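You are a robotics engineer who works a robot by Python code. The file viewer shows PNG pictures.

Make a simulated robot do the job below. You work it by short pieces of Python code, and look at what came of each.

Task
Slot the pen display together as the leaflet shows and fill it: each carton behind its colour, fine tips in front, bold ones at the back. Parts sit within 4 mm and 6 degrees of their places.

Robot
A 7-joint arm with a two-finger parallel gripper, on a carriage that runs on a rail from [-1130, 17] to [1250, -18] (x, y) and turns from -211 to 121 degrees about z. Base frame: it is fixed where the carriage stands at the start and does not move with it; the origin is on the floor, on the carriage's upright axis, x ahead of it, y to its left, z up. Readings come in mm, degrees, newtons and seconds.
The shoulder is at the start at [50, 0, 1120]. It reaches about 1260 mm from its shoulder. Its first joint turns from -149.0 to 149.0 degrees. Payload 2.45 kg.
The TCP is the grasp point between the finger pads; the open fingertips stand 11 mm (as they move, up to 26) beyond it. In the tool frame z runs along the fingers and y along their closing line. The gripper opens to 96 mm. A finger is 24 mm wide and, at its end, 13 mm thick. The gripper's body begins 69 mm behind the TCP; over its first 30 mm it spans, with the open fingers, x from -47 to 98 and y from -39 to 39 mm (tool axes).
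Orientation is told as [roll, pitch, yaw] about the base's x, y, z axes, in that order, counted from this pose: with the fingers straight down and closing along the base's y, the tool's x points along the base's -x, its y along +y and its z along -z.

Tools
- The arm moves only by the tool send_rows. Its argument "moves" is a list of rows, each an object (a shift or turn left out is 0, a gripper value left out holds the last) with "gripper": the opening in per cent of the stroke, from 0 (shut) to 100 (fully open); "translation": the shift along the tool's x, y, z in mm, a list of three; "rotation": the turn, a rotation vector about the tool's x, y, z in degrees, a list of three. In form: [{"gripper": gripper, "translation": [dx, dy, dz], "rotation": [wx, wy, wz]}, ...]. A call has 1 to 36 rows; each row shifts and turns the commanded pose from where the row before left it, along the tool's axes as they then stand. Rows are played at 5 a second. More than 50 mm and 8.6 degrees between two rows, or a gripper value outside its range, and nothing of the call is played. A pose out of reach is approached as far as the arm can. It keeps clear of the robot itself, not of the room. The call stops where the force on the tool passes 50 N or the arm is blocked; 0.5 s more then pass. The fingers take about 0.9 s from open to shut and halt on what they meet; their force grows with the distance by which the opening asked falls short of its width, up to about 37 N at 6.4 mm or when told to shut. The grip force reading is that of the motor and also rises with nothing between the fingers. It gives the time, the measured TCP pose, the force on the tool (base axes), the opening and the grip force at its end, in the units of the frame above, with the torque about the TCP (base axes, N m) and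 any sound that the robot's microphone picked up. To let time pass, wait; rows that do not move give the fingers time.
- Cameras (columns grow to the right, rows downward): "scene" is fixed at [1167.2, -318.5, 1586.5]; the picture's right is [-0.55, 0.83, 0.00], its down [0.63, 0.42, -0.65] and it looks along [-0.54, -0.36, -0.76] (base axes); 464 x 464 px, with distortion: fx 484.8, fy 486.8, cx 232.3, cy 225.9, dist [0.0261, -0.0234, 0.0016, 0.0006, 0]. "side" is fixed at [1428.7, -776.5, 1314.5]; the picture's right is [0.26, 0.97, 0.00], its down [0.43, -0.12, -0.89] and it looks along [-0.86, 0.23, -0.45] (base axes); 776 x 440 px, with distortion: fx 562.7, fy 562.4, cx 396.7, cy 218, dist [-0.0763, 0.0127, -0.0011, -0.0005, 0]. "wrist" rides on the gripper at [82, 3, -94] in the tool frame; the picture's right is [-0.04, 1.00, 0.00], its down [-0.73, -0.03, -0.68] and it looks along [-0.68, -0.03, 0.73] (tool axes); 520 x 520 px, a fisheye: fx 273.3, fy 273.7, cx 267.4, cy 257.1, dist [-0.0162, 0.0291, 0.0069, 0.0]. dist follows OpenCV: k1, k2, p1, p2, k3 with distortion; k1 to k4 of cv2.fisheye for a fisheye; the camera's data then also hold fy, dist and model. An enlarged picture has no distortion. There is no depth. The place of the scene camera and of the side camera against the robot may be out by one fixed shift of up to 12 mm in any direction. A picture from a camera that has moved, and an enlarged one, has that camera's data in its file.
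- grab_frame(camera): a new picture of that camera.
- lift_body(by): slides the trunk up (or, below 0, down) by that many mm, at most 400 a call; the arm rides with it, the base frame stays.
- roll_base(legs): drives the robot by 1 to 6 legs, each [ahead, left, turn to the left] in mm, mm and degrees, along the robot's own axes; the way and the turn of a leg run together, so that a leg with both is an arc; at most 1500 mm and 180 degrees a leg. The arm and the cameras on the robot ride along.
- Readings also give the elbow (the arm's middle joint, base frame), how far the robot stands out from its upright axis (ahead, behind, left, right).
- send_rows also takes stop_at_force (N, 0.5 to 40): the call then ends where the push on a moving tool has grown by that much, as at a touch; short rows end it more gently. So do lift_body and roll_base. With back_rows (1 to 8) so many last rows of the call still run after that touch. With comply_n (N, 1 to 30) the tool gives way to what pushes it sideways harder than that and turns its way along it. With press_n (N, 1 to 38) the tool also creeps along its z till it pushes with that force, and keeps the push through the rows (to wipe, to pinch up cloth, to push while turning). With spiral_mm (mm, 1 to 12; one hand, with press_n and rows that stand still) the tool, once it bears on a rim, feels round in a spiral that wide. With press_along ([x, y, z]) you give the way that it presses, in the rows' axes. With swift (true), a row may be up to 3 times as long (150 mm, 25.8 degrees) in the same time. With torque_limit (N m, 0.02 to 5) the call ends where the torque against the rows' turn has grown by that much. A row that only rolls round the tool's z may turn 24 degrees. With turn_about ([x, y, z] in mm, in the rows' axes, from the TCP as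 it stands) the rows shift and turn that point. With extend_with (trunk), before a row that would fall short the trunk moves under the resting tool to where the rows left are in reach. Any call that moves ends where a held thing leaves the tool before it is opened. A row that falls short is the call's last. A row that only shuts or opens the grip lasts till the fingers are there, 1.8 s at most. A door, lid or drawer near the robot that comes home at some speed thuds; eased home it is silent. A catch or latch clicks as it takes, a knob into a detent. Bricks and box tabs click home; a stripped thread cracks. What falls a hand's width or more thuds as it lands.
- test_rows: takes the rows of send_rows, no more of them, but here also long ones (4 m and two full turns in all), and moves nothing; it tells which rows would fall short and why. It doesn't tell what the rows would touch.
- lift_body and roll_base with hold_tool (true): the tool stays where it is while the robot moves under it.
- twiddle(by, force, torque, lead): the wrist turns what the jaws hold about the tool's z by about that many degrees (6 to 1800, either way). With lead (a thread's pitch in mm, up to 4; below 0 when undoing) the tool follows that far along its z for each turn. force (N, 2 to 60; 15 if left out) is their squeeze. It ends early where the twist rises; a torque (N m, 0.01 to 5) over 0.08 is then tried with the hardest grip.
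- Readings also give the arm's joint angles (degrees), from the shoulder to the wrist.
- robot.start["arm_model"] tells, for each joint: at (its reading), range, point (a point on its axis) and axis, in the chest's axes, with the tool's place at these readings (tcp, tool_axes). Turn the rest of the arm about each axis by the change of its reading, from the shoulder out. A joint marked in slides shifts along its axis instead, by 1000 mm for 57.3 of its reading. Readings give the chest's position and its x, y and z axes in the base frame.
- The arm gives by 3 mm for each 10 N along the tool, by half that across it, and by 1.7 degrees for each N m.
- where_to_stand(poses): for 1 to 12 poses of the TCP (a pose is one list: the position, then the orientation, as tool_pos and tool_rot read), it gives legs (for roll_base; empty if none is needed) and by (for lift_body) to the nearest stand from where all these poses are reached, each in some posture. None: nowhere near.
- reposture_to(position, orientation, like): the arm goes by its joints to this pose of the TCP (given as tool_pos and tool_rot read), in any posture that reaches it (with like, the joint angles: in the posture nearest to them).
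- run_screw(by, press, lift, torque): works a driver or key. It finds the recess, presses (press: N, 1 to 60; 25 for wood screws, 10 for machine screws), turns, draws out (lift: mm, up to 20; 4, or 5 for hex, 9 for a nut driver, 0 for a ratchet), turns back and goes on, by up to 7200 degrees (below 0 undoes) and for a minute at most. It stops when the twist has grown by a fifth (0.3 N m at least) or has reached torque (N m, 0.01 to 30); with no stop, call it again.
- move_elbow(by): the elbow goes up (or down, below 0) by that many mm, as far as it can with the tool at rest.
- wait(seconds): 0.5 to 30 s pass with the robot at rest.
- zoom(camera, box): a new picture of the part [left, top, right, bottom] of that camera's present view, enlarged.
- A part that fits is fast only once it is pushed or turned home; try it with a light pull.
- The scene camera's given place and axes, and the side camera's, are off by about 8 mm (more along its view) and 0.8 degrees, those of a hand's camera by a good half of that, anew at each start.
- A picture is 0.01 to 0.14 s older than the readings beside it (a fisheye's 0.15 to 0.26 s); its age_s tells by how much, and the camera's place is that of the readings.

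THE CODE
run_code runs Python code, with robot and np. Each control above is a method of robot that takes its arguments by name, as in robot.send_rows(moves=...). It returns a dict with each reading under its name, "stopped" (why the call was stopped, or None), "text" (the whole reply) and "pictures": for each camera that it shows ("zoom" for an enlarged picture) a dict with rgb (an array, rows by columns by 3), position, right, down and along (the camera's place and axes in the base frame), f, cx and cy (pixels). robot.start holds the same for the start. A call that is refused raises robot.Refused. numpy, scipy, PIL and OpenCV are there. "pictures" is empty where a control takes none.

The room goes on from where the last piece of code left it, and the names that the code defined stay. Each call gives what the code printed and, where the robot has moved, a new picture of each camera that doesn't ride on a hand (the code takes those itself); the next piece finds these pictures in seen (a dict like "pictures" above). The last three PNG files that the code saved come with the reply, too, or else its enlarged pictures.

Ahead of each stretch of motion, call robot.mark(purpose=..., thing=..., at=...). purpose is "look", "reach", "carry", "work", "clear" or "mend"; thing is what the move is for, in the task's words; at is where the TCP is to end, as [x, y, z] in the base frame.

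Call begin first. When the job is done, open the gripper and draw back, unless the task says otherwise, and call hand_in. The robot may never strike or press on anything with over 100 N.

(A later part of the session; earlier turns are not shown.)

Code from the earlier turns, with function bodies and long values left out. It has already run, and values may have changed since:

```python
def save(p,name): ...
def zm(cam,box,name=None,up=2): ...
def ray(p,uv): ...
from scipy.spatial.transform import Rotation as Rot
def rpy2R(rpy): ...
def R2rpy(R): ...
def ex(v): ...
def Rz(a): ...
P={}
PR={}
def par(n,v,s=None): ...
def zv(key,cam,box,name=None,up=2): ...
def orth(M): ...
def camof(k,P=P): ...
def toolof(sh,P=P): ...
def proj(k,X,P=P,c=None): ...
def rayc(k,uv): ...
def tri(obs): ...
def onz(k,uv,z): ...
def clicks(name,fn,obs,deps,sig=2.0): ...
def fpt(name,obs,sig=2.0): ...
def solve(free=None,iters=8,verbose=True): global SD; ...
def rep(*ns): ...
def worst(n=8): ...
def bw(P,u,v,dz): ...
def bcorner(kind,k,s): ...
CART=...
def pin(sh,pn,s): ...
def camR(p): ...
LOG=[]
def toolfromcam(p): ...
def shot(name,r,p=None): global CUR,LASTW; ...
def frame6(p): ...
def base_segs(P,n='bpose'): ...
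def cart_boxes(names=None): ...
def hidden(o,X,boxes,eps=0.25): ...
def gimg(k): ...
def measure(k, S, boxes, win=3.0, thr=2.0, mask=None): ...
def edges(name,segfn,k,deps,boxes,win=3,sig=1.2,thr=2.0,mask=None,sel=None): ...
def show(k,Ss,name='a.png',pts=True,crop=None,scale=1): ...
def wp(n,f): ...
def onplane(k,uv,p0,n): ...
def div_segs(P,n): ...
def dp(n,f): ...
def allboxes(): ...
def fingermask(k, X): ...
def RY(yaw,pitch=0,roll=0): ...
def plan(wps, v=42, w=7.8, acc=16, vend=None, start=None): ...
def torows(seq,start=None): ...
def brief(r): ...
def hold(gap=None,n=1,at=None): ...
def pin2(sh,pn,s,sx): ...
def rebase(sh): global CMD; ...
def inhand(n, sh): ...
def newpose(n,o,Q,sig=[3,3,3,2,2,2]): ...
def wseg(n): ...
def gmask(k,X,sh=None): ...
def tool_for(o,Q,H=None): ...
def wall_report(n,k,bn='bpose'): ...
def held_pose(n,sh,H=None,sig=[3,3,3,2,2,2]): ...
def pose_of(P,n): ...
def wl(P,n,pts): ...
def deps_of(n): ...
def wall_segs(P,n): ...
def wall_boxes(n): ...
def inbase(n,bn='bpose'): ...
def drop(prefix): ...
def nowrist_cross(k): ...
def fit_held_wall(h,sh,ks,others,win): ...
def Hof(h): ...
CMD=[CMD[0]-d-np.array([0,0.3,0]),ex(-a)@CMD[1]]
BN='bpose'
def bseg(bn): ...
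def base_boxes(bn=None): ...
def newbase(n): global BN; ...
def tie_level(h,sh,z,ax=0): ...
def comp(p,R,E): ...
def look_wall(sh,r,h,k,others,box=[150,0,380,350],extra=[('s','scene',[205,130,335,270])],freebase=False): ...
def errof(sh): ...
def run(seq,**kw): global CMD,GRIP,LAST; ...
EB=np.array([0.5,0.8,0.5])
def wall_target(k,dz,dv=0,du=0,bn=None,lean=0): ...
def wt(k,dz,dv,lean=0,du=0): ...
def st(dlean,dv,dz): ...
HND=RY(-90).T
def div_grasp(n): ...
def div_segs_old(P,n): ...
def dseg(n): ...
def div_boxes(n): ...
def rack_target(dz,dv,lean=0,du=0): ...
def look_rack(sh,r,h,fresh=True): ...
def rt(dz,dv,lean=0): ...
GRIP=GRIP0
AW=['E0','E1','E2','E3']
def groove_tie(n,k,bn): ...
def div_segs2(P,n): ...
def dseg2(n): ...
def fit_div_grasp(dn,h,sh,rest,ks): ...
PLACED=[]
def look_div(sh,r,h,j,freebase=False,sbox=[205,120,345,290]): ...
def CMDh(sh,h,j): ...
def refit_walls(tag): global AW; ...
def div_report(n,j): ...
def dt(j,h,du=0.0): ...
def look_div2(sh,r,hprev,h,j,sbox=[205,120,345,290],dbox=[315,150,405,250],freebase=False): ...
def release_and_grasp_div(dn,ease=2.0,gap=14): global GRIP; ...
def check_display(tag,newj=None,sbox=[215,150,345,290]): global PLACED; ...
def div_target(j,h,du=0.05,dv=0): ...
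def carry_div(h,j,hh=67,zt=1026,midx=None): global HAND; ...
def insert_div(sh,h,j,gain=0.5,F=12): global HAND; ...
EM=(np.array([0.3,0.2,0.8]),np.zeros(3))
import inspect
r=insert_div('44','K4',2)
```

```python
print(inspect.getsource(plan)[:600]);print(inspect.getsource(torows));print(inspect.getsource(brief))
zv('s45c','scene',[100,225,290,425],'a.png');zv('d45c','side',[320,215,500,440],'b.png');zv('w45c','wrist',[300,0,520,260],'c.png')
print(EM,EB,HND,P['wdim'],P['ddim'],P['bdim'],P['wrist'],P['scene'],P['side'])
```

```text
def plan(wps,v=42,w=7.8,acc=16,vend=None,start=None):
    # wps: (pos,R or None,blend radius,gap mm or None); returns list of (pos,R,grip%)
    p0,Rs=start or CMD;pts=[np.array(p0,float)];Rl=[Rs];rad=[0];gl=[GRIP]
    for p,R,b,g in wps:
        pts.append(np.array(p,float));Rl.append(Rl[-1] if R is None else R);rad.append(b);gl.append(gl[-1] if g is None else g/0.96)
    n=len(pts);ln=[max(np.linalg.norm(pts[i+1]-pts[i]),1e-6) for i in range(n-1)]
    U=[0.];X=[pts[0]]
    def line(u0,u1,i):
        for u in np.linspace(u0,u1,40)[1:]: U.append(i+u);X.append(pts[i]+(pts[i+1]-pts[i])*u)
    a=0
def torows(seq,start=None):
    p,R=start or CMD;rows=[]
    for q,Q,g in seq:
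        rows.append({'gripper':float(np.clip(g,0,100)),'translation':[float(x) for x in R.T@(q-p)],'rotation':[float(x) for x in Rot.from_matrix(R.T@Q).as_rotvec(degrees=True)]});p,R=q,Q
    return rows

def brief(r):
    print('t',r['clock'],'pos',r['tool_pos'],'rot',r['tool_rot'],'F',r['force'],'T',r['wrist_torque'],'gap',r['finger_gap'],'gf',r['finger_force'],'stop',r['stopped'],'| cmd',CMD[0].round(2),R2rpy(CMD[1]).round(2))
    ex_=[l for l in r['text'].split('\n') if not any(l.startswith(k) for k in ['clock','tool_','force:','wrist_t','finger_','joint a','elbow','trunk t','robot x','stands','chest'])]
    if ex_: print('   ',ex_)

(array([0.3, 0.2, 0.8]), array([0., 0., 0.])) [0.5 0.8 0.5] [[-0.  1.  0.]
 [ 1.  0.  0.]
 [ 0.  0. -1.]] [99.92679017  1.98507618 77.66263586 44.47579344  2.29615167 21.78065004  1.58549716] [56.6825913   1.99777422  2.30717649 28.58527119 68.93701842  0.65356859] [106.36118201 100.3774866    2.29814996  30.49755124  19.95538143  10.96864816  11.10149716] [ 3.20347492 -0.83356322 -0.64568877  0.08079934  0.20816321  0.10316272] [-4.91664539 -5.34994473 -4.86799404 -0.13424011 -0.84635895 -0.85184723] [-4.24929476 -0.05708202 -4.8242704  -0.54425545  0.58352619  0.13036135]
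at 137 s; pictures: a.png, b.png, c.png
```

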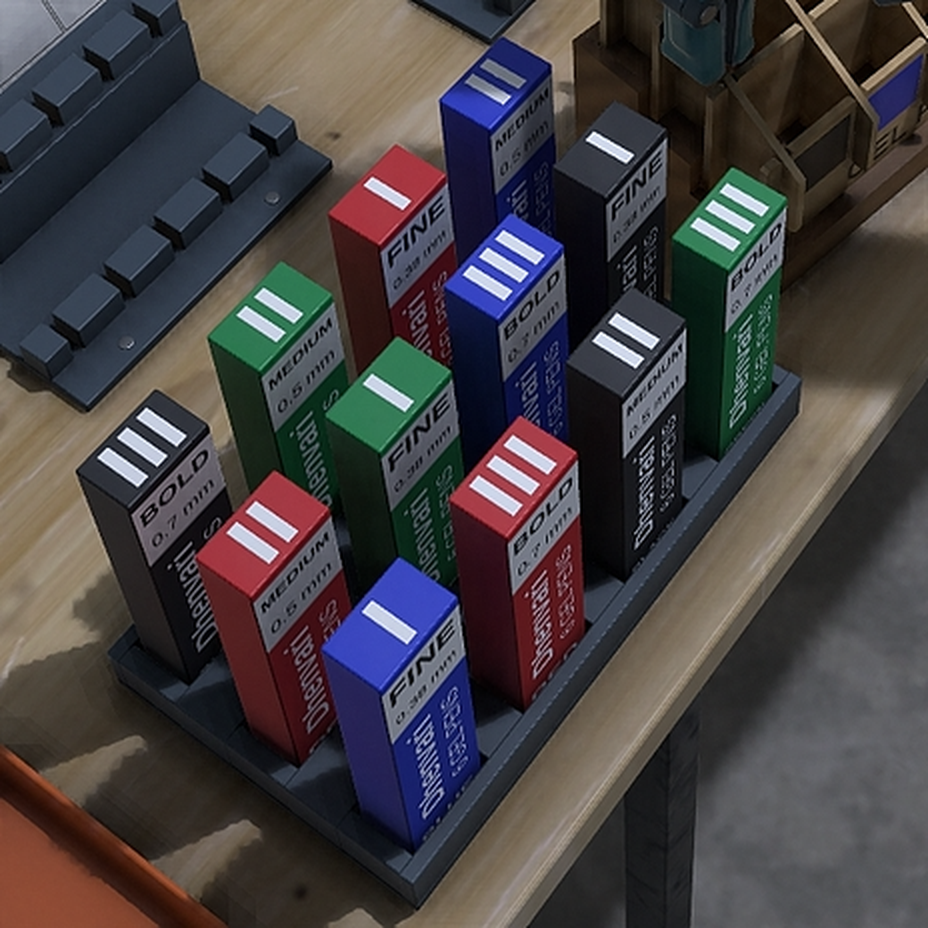

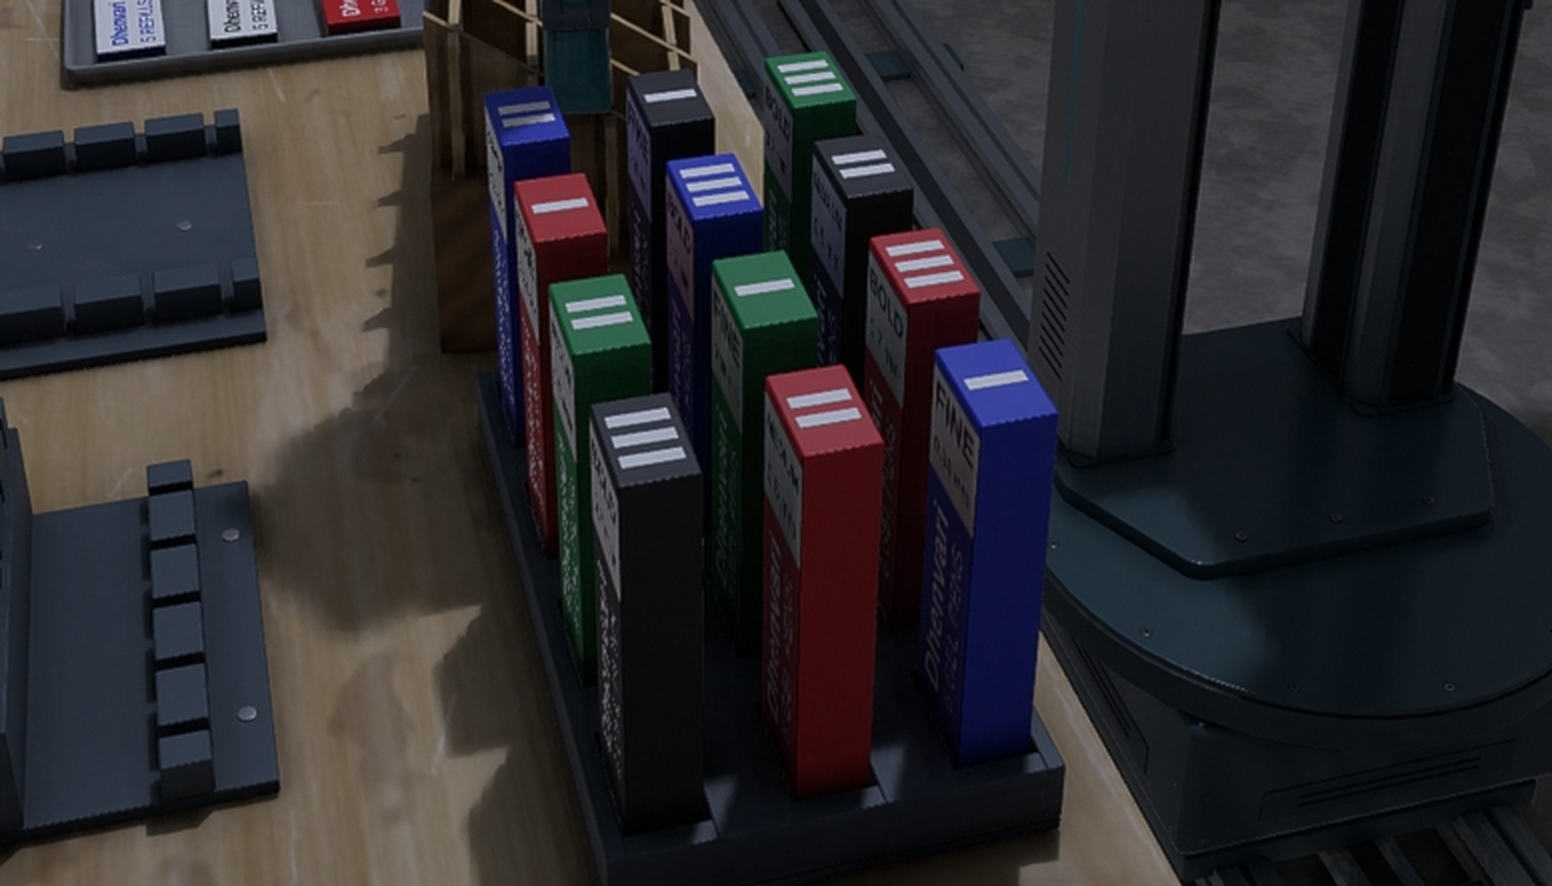

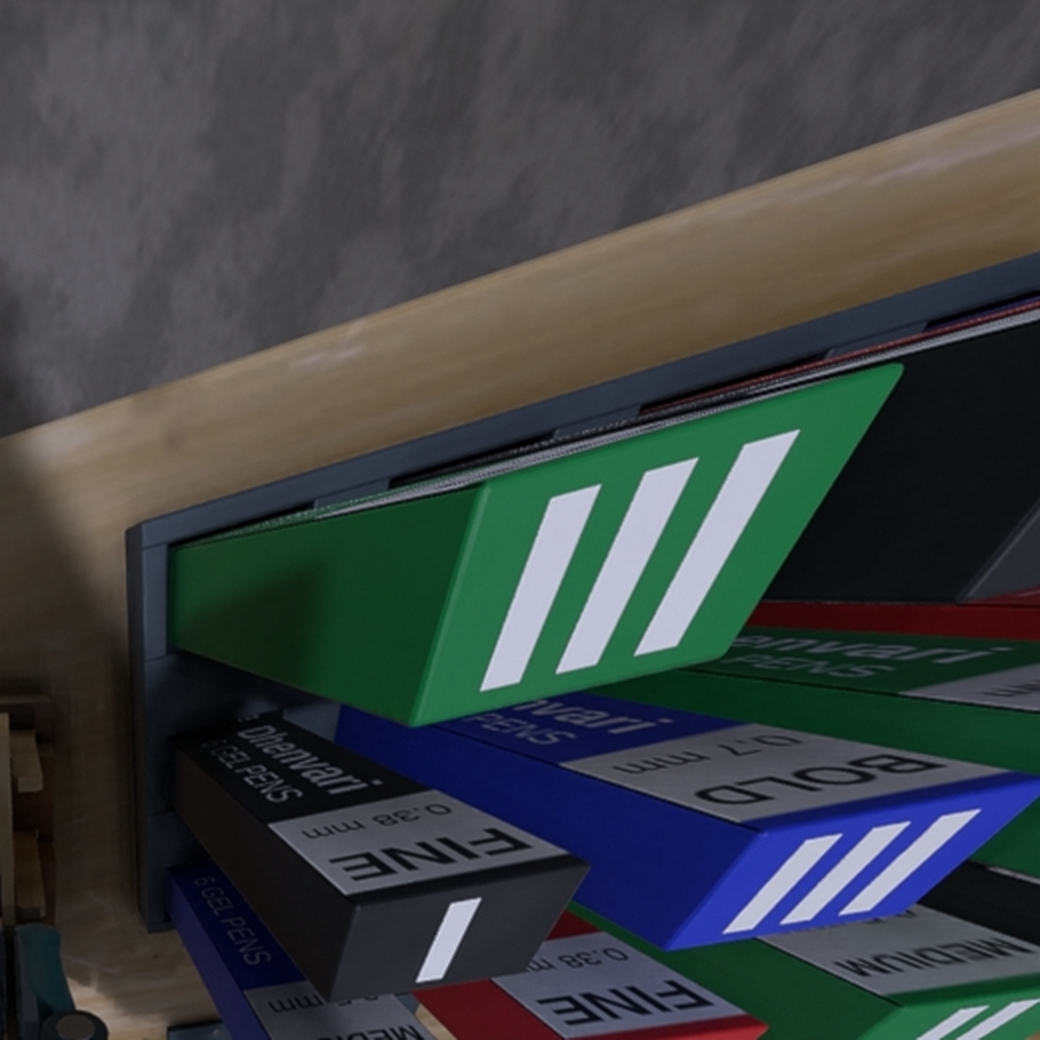

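```python
par('cdim',[18.8,12.3,150.],[2,2,10]);par('sdim',[8.8,2.1,7.7],[2,1,2])
def cart_segs(P,n,ns,zlo=125,stripes=True,bottom=False):
    a,b,H=P['cdim'];sl,sw,sp=P['sdim'];S=[]
    c=[(-a,-b),(a,-b),(a,b),(-a,b)]
    for i in range(4):
        p,q=np.array(c[i]),np.array(c[(i+1)%4]);d=(q-p)/np.linalg.norm(q-p)
        S.append([[*(p+2*d),0],[*(q-2*d),0]])
        zz=np.linspace(-3,-(H-3) if bottom else -zlo,5)
        for j in range(4): S.append([[*p,zz[j]],[*p,zz[j+1]]])
        if bottom: S.append([[*(p+2*d),-H],[*(q-2*d),-H]])
    if stripes:
        for i in range(ns):
            x=(i-(ns-1)/2)*sp
            S+=[[[x-sw,-sl+1,.05],[x-sw,sl-1,.05]],[[x+sw,-sl+1,.05],[x+sw,sl-1,.05]],[[x-sw+.8,-sl,.05],[x+sw-.8,-sl,.05]],[[x-sw+.8,sl,.05],[x+sw-.8,sl,.05]]]
    return wl(P,n,S)
def cseg(n,name,**kw): return lambda P:cart_segs(P,n,int(name[-1]),**kw)
def cbox(n):
    a,b,H=P['cdim'];o,R=pose_of(P,n);return [(o,R,np.array([-a,-b,-H]),np.array([a,b,0]))]
CP={}
for n in CART:
    par('C_'+n,[*P['c_'+n],0,0,-1],[3,3,3,1,1,2]);CP[n]='C_'+n
show('s45c',[cart_segs(P,CP[n],int(n[-1])) for n in CART],'a.png');show('w45c',[cart_segs(P,CP[n],int(n[-1])) for n in CART],'b.png')
```

```text
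at 137 s; pictures: a.png, b.png
```

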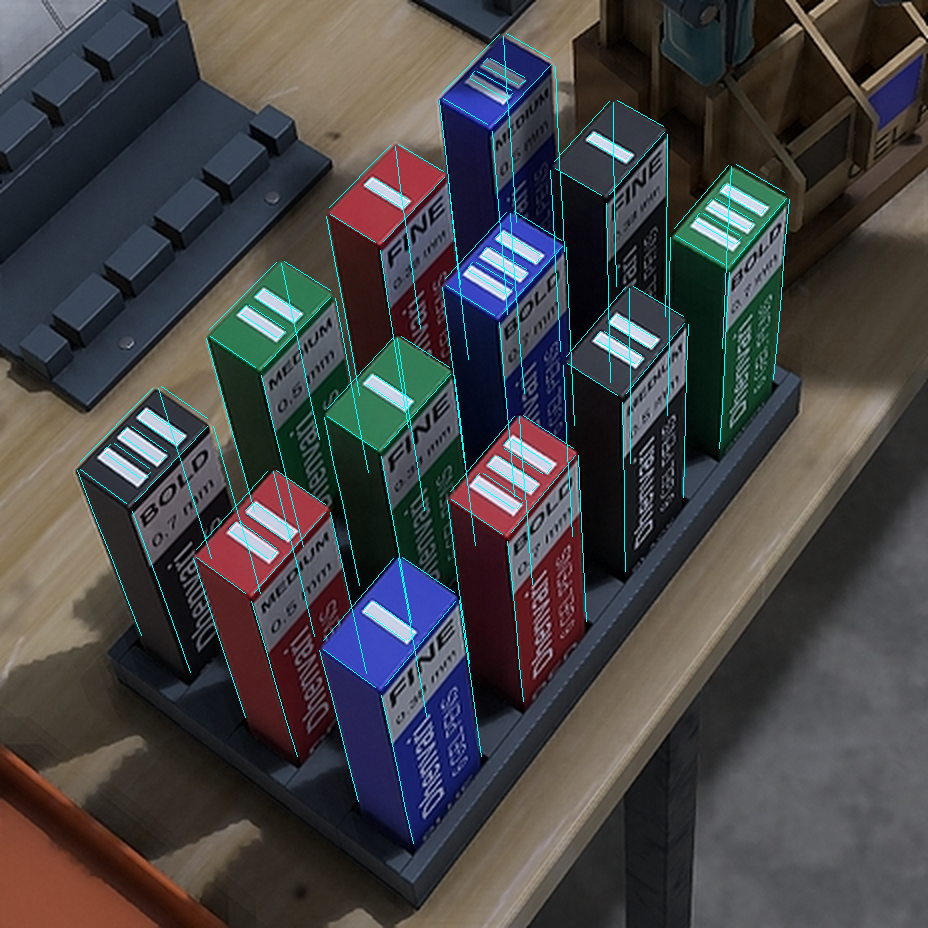

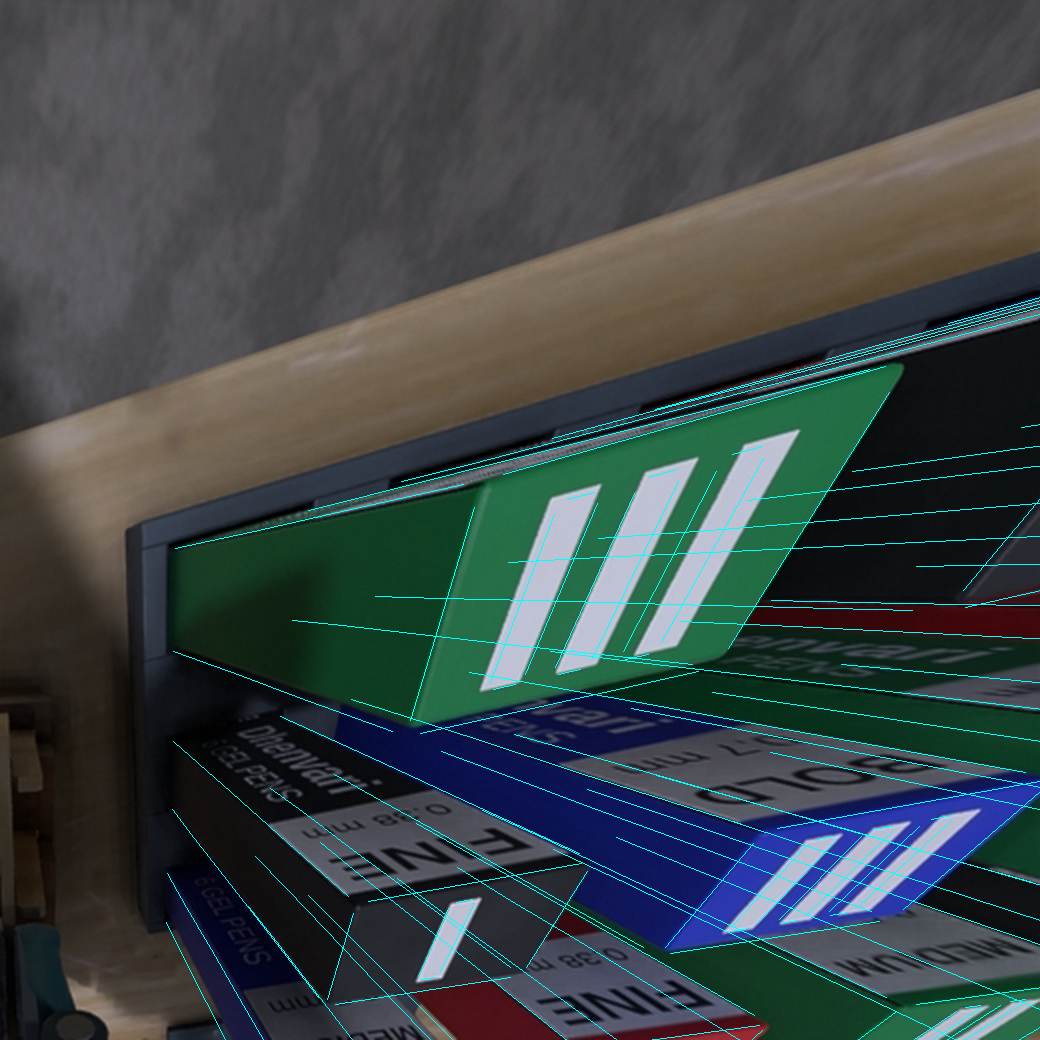

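```python
P['sdim'][:]=[8.6,2.1,8.3];PR['sdim'][0][:]=P['sdim']
zv('s45e','scene',[105,300,215,415]);zv('s45f','scene',[160,228,275,345]);zv('d45e','side',[340,222,470,330]);zv('d45f','side',[350,290,490,435])
ks=['s45e','s45f','d45e','d45f','w45c']
for win in (4,3,2):
    bx=sum([cbox(CP[n]) for n in CART],[])
    for k in ks:
        for n in CART: edges(CP[n],cseg(CP[n],n,zlo=118),k,[CP[n],'cdim','sdim'],bx,win,mask=gmask)
    solve(free=list(CP.values())+['cdim','sdim'],iters=3)
print(P['cdim'],P['sdim'],SD['cdim'])
for n in CART: print(n,P[CP[n]].round(2),SD[CP[n]].round(2))
show('s45f',[],'a.png');show('w45c',[],'b.png');show('d45f',[],'c.png')
```

```text
cost 586.9 it 2
cost 468.4 it 2
cost 428.6 it 2
[ 18.62900159  11.81073236 150.        ] [9.01198677 2.43893893 9.03371864] [0.0206173  0.01079287 9.99995   ]
blue2 [ 767.08 -663.56  927.39   -0.03    0.01   -0.77] [0.13 0.07 0.12 0.07 0.15 0.14]
red1 [ 829.14 -664.47  927.51   -0.06    0.15   -0.79] [0.12 0.06 0.1  0.07 0.18 0.12]
green2 [ 891.4  -665.52  927.87    0.02    0.25   -0.72] [0.13 0.05 0.1  0.07 0.16 0.12]
black3 [ 953.06 -666.43  927.66   -0.05   -0.28   -0.92] [0.07 0.04 0.07 0.06 0.09 0.13]
black1 [ 768.13 -611.5   927.71   -0.15    0.14   -0.94] [0.07 0.05 0.06 0.07 0.11 0.14]
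blue3 [ 830.25 -612.45  927.96   -0.17   -0.13   -0.86] [0.05 0.04 0.04 0.06 0.09 0.1 ]
green1 [ 891.9  -613.45  927.58   -0.01   -0.02   -0.85] [0.08 0.04 0.08 0.05 0.11 0.1 ]
red2 [ 953.87 -614.42  927.74   -0.     -0.37   -0.77] [0.07 0.04 0.07 0.05 0.09 0.13]
green3 [ 768.96 -559.37  927.85   -0.03    0.06   -0.81] [0.04 0.03 0.04 0.05 0.1  0.09]
black2 [ 830.81 -560.37  927.72   -0.41    0.46   -0.86] [0.06 0.04 0.06 0.07 0.11 0.11]
red3 [ 892.71 -561.45  927.72   -0.21    0.1    -0.69] [0.06 0.04 0.06 0.05 0.11 0.11]
blue1 [ 954.67 -562.46  927.69    0.07   -0.12   -0.54] [0.07 0.04 0.08 0.05 0.08 0.14]
at 137 s; pictures: a.png, b.png, c.png
```

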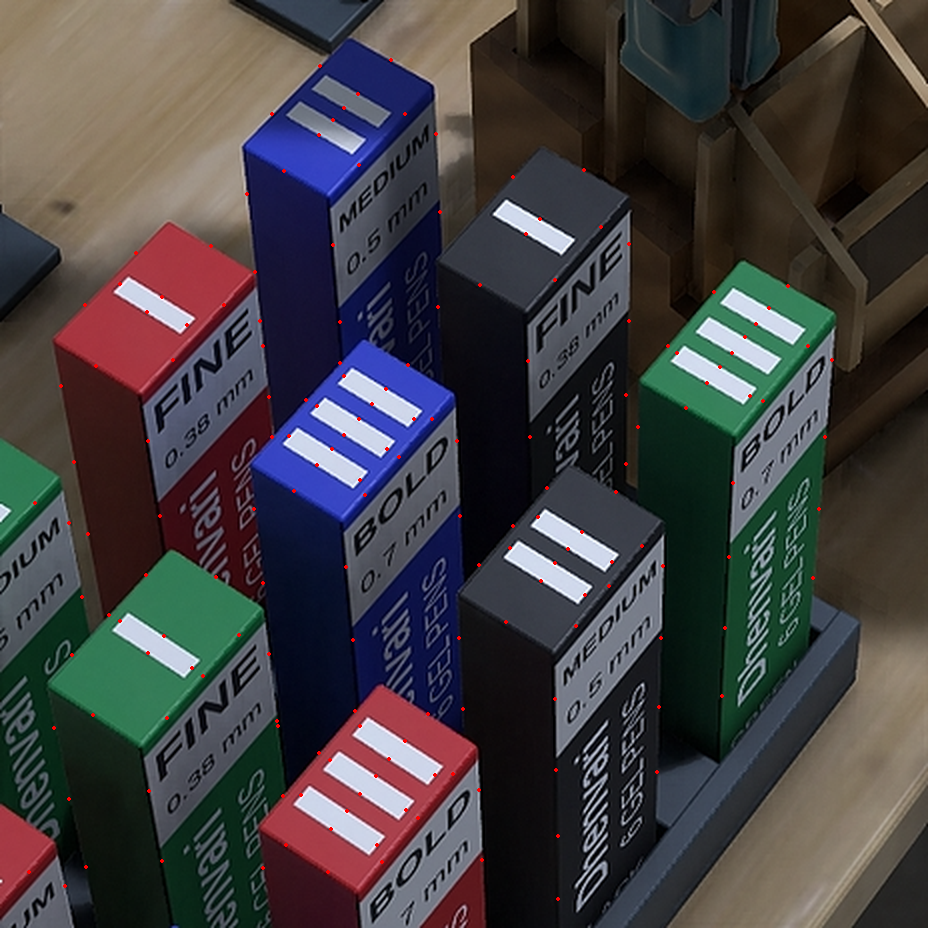

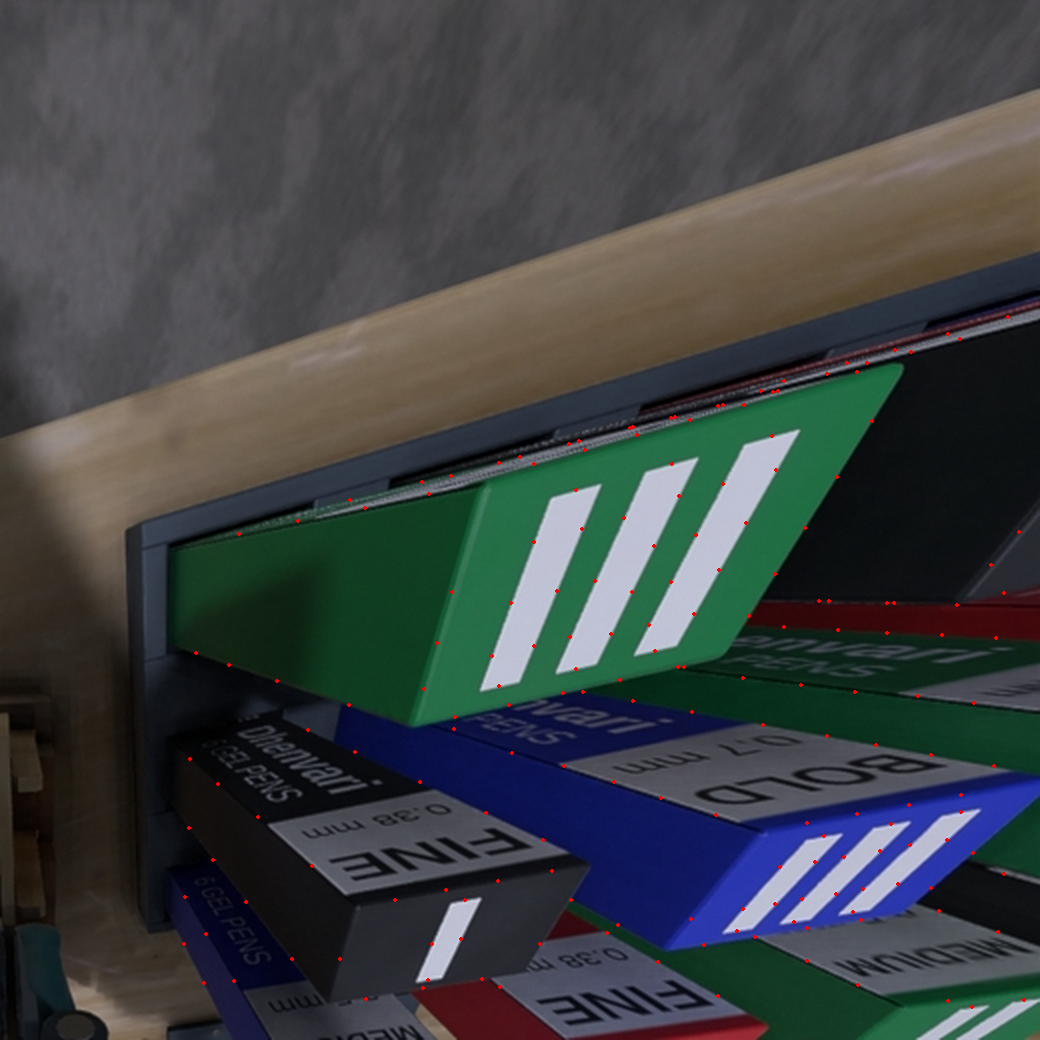

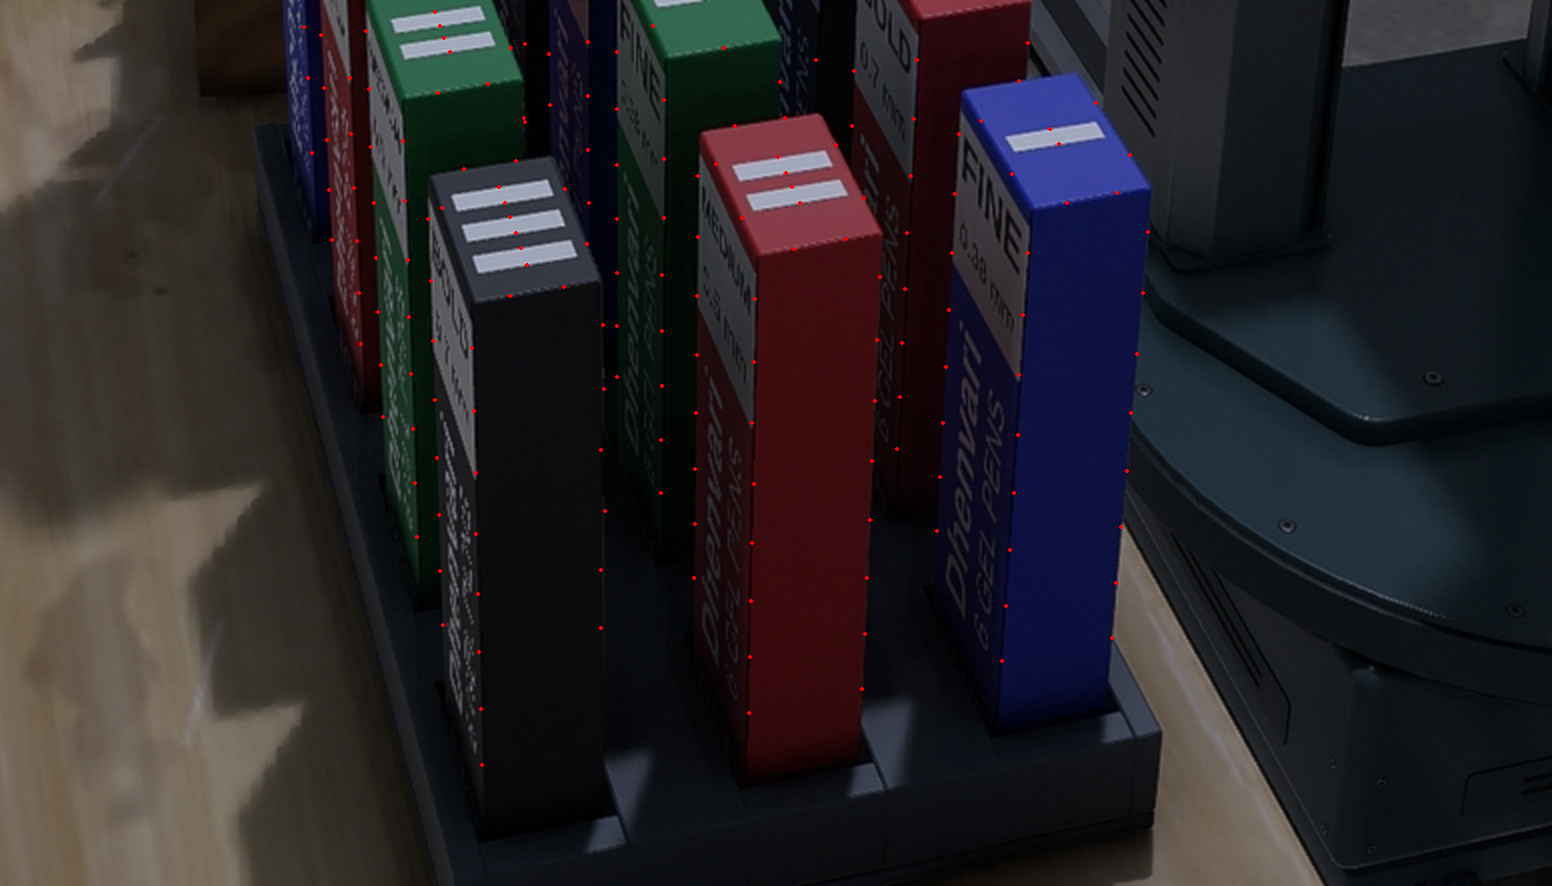

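```python
rng=np.random.default_rng(0)
def zdiv(v): return 69.05-(v+10.93)*0.6536
def mc(path,N=3000,su=1.15,sv=1.15,sz=1.1,tau=1.2,rho0=0.5,seed=1,dt=0.04):
    # path rows (u,v,h,theta), one per 0.2 s ; first = start
    g=np.random.default_rng(seed);path=np.array(path,float);T=np.arange(len(path))*0.2
    ts=np.arange(0,T[-1]+.5,dt);X=np.stack([np.interp(ts,T,path[:,i]) for i in range(4)],1)
    Y=X.copy()
    for i in range(1,len(ts)): Y[i]=Y[i-1]+(X[i]-Y[i-1])*(1-np.exp(-dt/0.12))
    s=np.array([su,sv,sz]);e=g.normal(size=(N,3))*s*0.6;bias=g.normal(size=(N,3))*[.35,.35,.5];a=np.exp(-dt/tau)
    inP=np.zeros(N,bool);inM=inP.copy();inB=inP.copy();inF=inP.copy();fail=np.zeros(N,int);fmax=np.zeros(N)
    for y in Y:
        e=a*e+np.sqrt(1-a*a)*g.normal(size=(N,3))*s
        u0=y[0]+e[:,0]+bias[:,0];v0=y[1]+e[:,1]+bias[:,1];h=y[2]+e[:,2]+bias[:,2];th=np.radians(y[3]);c,sn=np.cos(th),np.sin(th)
        v=np.where(inB,np.maximum(v0,-1.25),v0);v=np.where(inF,np.minimum(v,1.25),v)
        zl=h-19*sn;zh=h+19*sn;zd=zdiv(3.25+v)
        umax=20.25-19*c-np.maximum(zd-zl,0)*np.tan(th);umin=-20.25+19*c
        u=np.where(inP,np.minimum(u0,umax),u0);u=np.where(inM,np.maximum(u,umin),u)
        fmax=np.maximum(fmax,np.hypot(u-u0,v-v0))
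        for code,flag,below,ok in [(1,inP,zl<zd-.5,u<umax+.2),(2,inM,zh<zd-.2,u>umin-.2),(3,inB,zl<61.7,v>-1.45),(4,inF,zl<42.05,v<1.45)]:
            new=below&~flag;fail[(fail==0)&new&~ok]=code;flag|=new
    return [round((fail==k).mean(),4) for k in range(5)],np.percentile(fmax,[50,90,99]).round(2)
print('straight',mc([(0,2.5,70-4*i,0) if i<4 else (0,-.5,70-4*i,0) for i in range(12)]))
for th in (6,8,10,12,14):
    sn=19*np.sin(np.radians(th));hm=57.8
    path=[(-2.4,3,hm+sn+5,th),(-2.4,3,hm+sn+.5,th),(-2.4,3,hm+.3*sn,th),(-.6,3,hm+.1*sn,th),(1.4,2.6,hm-.1*sn,th),(1.3,1.5,hm-sn*.8,th*.9),(.9,0,hm-sn-3,th*.65),(.5,-1,46,th*.4),(.2,-1,41.5,th*.2),(0,-.6,37,th*.07),(0,0,32,0)]
    print(th,mc(path))
```

```text
straight ([np.float64(0.7787), np.float64(0.094), np.float64(0.0877), np.float64(0.0), np.float64(0.0397)], array([1.12, 2.13, 3.06]))
6 ([np.float64(0.9193), np.float64(0.033), np.float64(0.0253), np.float64(0.0), np.float64(0.0223)], array([1.39, 2.5 , 3.38]))
8 ([np.float64(0.9503), np.float64(0.015), np.float64(0.011), np.float64(0.0), np.float64(0.0237)], array([1.49, 2.65, 3.59]))
10 ([np.float64(0.9627), np.float64(0.0057), np.float64(0.0067), np.float64(0.0), np.float64(0.025)], array([1.64, 2.83, 3.86]))
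12 ([np.float64(0.9677), np.float64(0.002), np.float64(0.0047), np.float64(0.0), np.float64(0.0257)], array([1.84, 3.1 , 4.16]))
14 ([np.float64(0.969), np.float64(0.0003), np.float64(0.0037), np.float64(0.0), np.float64(0.027)], array([2.08, 3.4 , 4.52]))
at 137 s; pictures: none, as the robot has not moved
```

```python
def inpath(th=11,ua=-2.6,ub=1.3,va=3,vb=-2.2):
    sn=19*np.sin(np.radians(th));hm=57.8
    return [(ua,va,hm+sn+5,th),(ua,va,hm+sn+.5,th),(ua+.3,va,hm+.3*sn,th),((ua+ub)/2+.3,va,hm+.1*sn,th),(ub,va-.6,hm-.1*sn,th),(ub,va-2,hm-sn*.8,th*.95),(ub-.4,-.8,hm-sn-2,th*.78),(.5,vb+.3,49.5,th*.62),(.2,vb,46.5,th*.46),(0,vb,43,th*.31),(0,vb+.4,39.5,th*.17),(0,-.8,35.5,th*.06),(0,0,31,0)]
for kw in [dict(),dict(th=10),dict(th=12),dict(vb=-1.8),dict(vb=-2.6),dict(ua=-2.2),dict(ua=-3),dict(ub=.9),dict(ub=1.7),dict(va=2.2),dict(va=3.6)]:
    print(kw,mc(inpath(**kw),N=8000))
for n,(a,b) in [(k,v) for k,v in [('a',(0,0))]]: pass
print([ (l[0],l[1].round(1)) for l in LOG[-12:]])
```

```text
{} ([np.float64(0.9916), np.float64(0.0022), np.float64(0.0044), np.float64(0.0), np.float64(0.0018)], array([2.24, 3.47, 4.55]))
{'th': 10} ([np.float64(0.9885), np.float64(0.0041), np.float64(0.0056), np.float64(0.0), np.float64(0.0018)], array([2.16, 3.38, 4.45]))
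{'th': 12} ([np.float64(0.9934), np.float64(0.0011), np.float64(0.0038), np.float64(0.0), np.float64(0.0018)], array([2.34, 3.58, 4.65]))
{'vb': -1.8} ([np.float64(0.9885), np.float64(0.0022), np.float64(0.0044), np.float64(0.0), np.float64(0.0049)], array([2.1 , 3.3 , 4.37]))
{'vb': -2.6} ([np.float64(0.9929), np.float64(0.0022), np.float64(0.0044), np.float64(0.0), np.float64(0.0005)], array([2.42, 3.69, 4.74]))
{'ua': -2.2} ([np.float64(0.9911), np.float64(0.0028), np.float64(0.0044), np.float64(0.0), np.float64(0.0018)], array([2.24, 3.47, 4.55]))
{'ua': -3} ([np.float64(0.9921), np.float64(0.0018), np.float64(0.0044), np.float64(0.0), np.float64(0.0018)], array([2.24, 3.47, 4.54]))
{'ub': 0.9} ([np.float64(0.9839), np.float64(0.0016), np.float64(0.0129), np.float64(0.0), np.float64(0.0016)], array([2.13, 3.37, 4.42]))
{'ub': 1.7} ([np.float64(0.9934), np.float64(0.0031), np.float64(0.0018), np.float64(0.0), np.float64(0.0018)], array([2.39, 3.62, 4.71]))
{'va': 2.2} ([np.float64(0.9925), np.float64(0.0008), np.float64(0.005), np.float64(0.0), np.float64(0.0018)], array([2.27, 3.49, 4.56]))
{'va': 3.6} ([np.float64(0.9881), np.float64(0.0051), np.float64(0.005), np.float64(0.0), np.float64(0.0018)], array([2.22, 3.46, 4.53]))
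[('34', array([-0.5, -0. ,  0.4])), ('35', array([-1. , -0.4,  0.3])), ('36', array([-0.2, -0.4,  1.1])), ('37', array([-0.8,  1.3,  2.8])), ('38', array([-1.3,  3.2,  0.9])), ('39', array([-2.8,  1.5,  1.1])), ('40', array([0. , 1.5, 0.7])), ('41', array([0.2, 0.7, 0. ])), ('42', array([-1. , -0.7, -0.2])), ('43', array([-0.3,  2.1,  0.2])), ('44', array([0.4, 0.9, 2.3])), ('45', array([-0.6, -0.9,  0.7]))]
at 137 s; pictures: none, as the robot has not moved
```

```python
COL={'green':-1.5,'red':-.5,'blue':.5,'black':1.5}
CW,CD=19.0,12.0
def cell_frame(name):
    x,y,a,z=P[BN];pt,rs=P['bdim'][3:5];row=3-int(name[-1])
    return np.array([x,y,z])+Rz(a)@np.array([COL[name[:-1]]*P['wdim'][3],(row+.5)*pt,-row*rs]),Rz(a)
def cart_target(name,u,v,h,th=0):
    O,Q=cell_frame(name);Rc=Q@ex([0,th,0]);return O+Q@[u,v,h]+Rc@[0,0,P['cdim'][2]],Rc
def TIP(g): return 33.3-(g/2-9)**2/100.
def cgrasp(name,depth,across):
    # across 'v': fingers on the label faces ; 'u': on the narrow faces
    o,Q=frame6(P[CP[name]]);yaw=-0.85
    return np.array([o[0],o[1],927.7-depth+TIP(24 if across=='v' else 38)]),RY(yaw if across=='v' else yaw-90)
def handpts(g):
    z=TIP(g);pts=[]
    for sx in(-1,0,1):
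        for sy in(-1,1):
            for zz in (z,z-12,z-24): pts+=[[12*sx,sy*g/2,zz],[12*sx,sy*(g/2+14),zz]]
            pts+=[[13*sx,sy*(g/2+22.3),z-48],[13*sx,sy*(g/2+13),z-39]]
    pts+=[[x,y,-64] for x in(-47,0,50,98) for y in((-39,0,39) if x<60 else (-20,0,20))]
    return np.array(pts,float)
def cartpts():
    H=P['cdim'][2];return np.array([[x,y,z] for x in(-CW,0,CW) for y in(-CD,0,CD) for z in np.linspace(-H,0,11) if (x or y or z==-H)])
def boxdist(X,bx):
    d=1e9
    for cc,Rr,lo,hi in bx:
        a=(X-cc)@Rr;d=min(d,np.linalg.norm(np.maximum(0,np.maximum(lo-a,a-hi)),axis=1).min())
    return d
def lagged(seq,tau=0.12,n=5):
    p,R=CMD[0].copy(),CMD[1].copy();g0=GRIP;pl,Rl=p.copy(),R.copy();out=[];a=1-np.exp(-0.2/n/tau)
    for i,(q,Q,g) in enumerate(list(seq)+[seq[-1]]*2):
        rv=Rot.from_matrix(Q@R.T).as_rotvec(degrees=True)
        for s in np.arange(1,n+1)/n:
            pp=p+(q-p)*s;RR=ex(rv*s)@R;pl=pl+(pp-pl)*a;Rl=ex(Rot.from_matrix(RR@Rl.T).as_rotvec(degrees=True)*a)@Rl
            out.append((i,pp,RR,g));out.append((i,pl.copy(),Rl.copy(),g))
        p,R=q,Q
    return out
def clearance(seq,bx,hand=None,gap=None):
    res={}
    for i,p,R,g in lagged(seq):
        X=p+handpts(gap or g*.96)@R.T
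        if hand is not None: X=np.r_[X,p+R@hand[0]+cartpts()@(R@hand[1]).T]
        res[i]=min(res.get(i,1e9),boxdist(X,bx))
    return np.array([res[i] for i in sorted(res)]).round(1)
def disp_boxes(): return sum([wall_boxes(m) for m in AW],[])+sum([div_boxes(m) for m in PLACED],[])
def tested(seq):
    t=robot.test_rows(moves=torows(seq));print('test:',t['text'][:300].replace('\n',' | '));return t
c=CMD[0]+[0,0,2.4];R_=CMD[1].copy()
g,Rg=cgrasp('green3',26,'v');g2,Rg2=comp(g,Rg,EM)
G0=GRIP;GRIP=14/.96
seqA=plan([(c+Rz(-11)@[0,1.5,42],None,5,None),([c[0]+5,c[1]+5,1000],RY(-78),35,20),([g2[0],g2[1],1000],RY(-12),35,36),([g2[0],g2[1],972],Rg2,8,None),(g2,None,0,None)],v=42,w=8.3,vend=9,start=[c,R_])
GRIP=G0
print(len(seqA));print(clearance(seqA,disp_boxes()+sum([cbox(CP[n]) for n in CART],[])))
for s in seqA: print(s[0].round(1),R2rpy(s[1]).round(1),round(s[2]*.96))
tested([(c,R_,GRIP)]+seqA)
```

```text
18
[ 0.1  2.6  8.2 28.7 43.3 38.3 39.6 39.9 39.8 39.6 39.6 39.1 38.  29.2 13.8  5.9  5.7  5.9  6.   6. ]
[ 679.7 -628.4  918.1] [   0.1   -0.2 -101.1] 14
[ 679.8 -627.6  941.5] [   0.1   -0.2 -101.1] 14
[ 681.  -626.4  962.9] [  0.1  -0.1 -95.7] 20
[ 685.2 -623.3  982.3] [  0.1  -0.1 -87.6] 20
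[ 694.8 -615.9  994.9] [  0.   -0.  -79.6] 20
[ 701.3 -611.   998.3] [  0.    0.  -71.5] 36
[ 706.8 -606.8  999.6] [  0.    0.  -63.5] 36
[ 713.4 -601.8 1000. ] [  0.    0.  -55.4] 36
[ 723.6 -593.9 1000. ] [  0.    0.  -47.4] 36
[ 733.9 -586.1 1000. ] [  0.    0.  -39.3] 36
[ 743.4 -578.9 1000. ] [  0.    0.  -31.3] 36
[ 750.6 -573.4  999.5] [  0.    0.  -23.2] 36
[ 756.6 -568.8  998.4] [  0.    0.  -15.2] 36
[ 768.2 -559.9  989.2] [ 0.   0.  -7.6] 36
[ 768.7 -559.6  972.9] [ 0.   0.  -1.6] 36
[ 768.7 -559.6  952.4] [ 0.   0.  -0.8] 36
[ 768.7 -559.6  939. ] [ 0.   0.  -0.8] 36
[ 768.7 -559.6  934.1] [ 0.   0.  -0.8] 36
test: every row is in reach
at 137 s; pictures: scene, side
```

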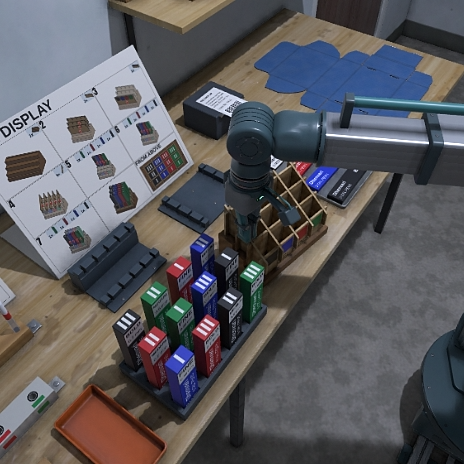

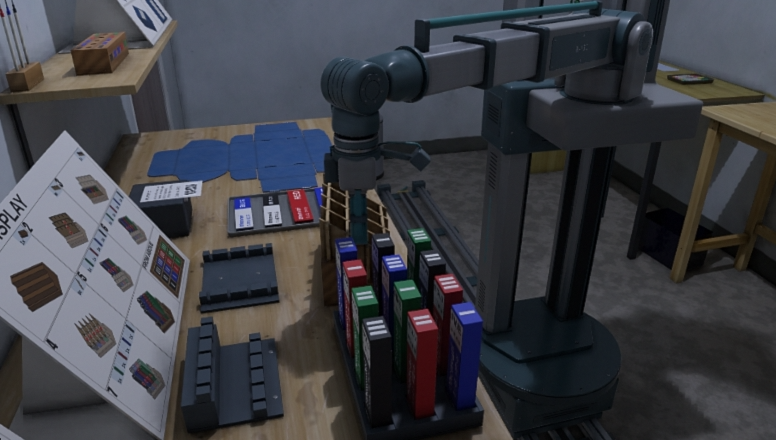

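```python
robot.mark(purpose='clear',thing='divider',at=[float(c[0]),float(c[1]),960.])
r=run([(c,R_,GRIP),(c,R_,14/.96)])
robot.mark(purpose='reach',thing='green bold carton',at=[float(x) for x in g])
r=run(seqA+[seqA[-1],(seqA[-1][0],seqA[-1][1],0.)])
shot('46',r)
check_display('46',2)
zv('w46a','wrist',[130,90,410,400],'a.png')
```

```text
t 138.1 pos [680.9, -628.1, 911.6] rot [0.3, -0.1, -101.3] F [0.3, -1.1, -0.6] T [-0.01, 0.02, -0.02] gap 14.2 gf 0.1 stop None | cmd [ 679.61 -628.71  909.61] [   0.14   -0.17 -101.07]
    ["joints allow a turn about the tool's z of: [130.0, -210.0]"]
t 142.8 pos [769.6, -558.2, 937.5] rot [0.2, -0.1, -0.8] F [-0.1, -0.6, 0.0] T [0.01, -0.01, 0.0] gap 23.7 gf 37.1 stop None | cmd [ 768.66 -559.57  934.11] [ 0.    0.   -0.85]
    ['mean force: [0.12, 0.02, 0.0]', "joints allow a turn about the tool's z of: [220.0, -120.0]"]
cost 78.6 it 2
[ 583.97 -658.83  -10.78  852.25]
slot 0 [ 0.26  0.26 -1.11]  slot 1 [ 0.1   0.44 -0.84]  slot 2 [-0.07  0.62 -0.56]  slot 3 [-0.23  0.8  -0.28]  rot [0.52 0.03 0.29]
slot 0 [-0.47  0.38  0.24]  slot 1 [-0.46  0.36  0.21]  slot 2 [-0.45  0.34  0.18]  slot 3 [-0.44  0.31  0.14]  rot [-0.06  0.12 -0.09]
slot 0 [-0.34  0.39  0.36]  slot 1 [-0.39  0.34  0.28]  slot 2 [-0.44  0.29  0.21]  slot 3 [-0.49  0.24  0.14]  rot [-0.14  0.18 -0.03]
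slot 0 [-0.32  0.44  0.43]  slot 1 [-0.38  0.4   0.37]  slot 2 [-0.43  0.36  0.31]  slot 3 [-0.48  0.32  0.25]  rot [-0.11  0.14  0.01]
slot 0 [-0.33  0.36  0.56]  slot 1 [-0.45  0.28  0.45]  slot 2 [-0.57  0.21  0.34]  slot 3 [-0.69  0.14  0.23]  rot [-0.21  0.24  0.07]
bot- [  0.04  -0.21 -15.37]  bot+ [  0.04   0.06 -15.37]  top [ 0.03  1.   62.28]  rot [-0.79  0.    0.08]
bot- [  0.01  -0.03 -15.34]  bot+ [  0.01   0.01 -15.34]  top [ 0.01  0.4  62.32]  rot [-0.3   0.    0.01]
bot- [  0.06   0.13 -15.38]  bot+ [  0.06   0.02 -15.39]  top [ 0.06  0.45 62.28]  rot [-0.27  0.   -0.03]
bot- [ -0.1    0.02 -15.43]  bot+ [ -0.1   -0.01 -15.43]  top [-0.1   0.33 62.23]  rot [-0.23 -0.   -0.01]
at 143 s; pictures: scene, side, b.png, c.png, a.png
```

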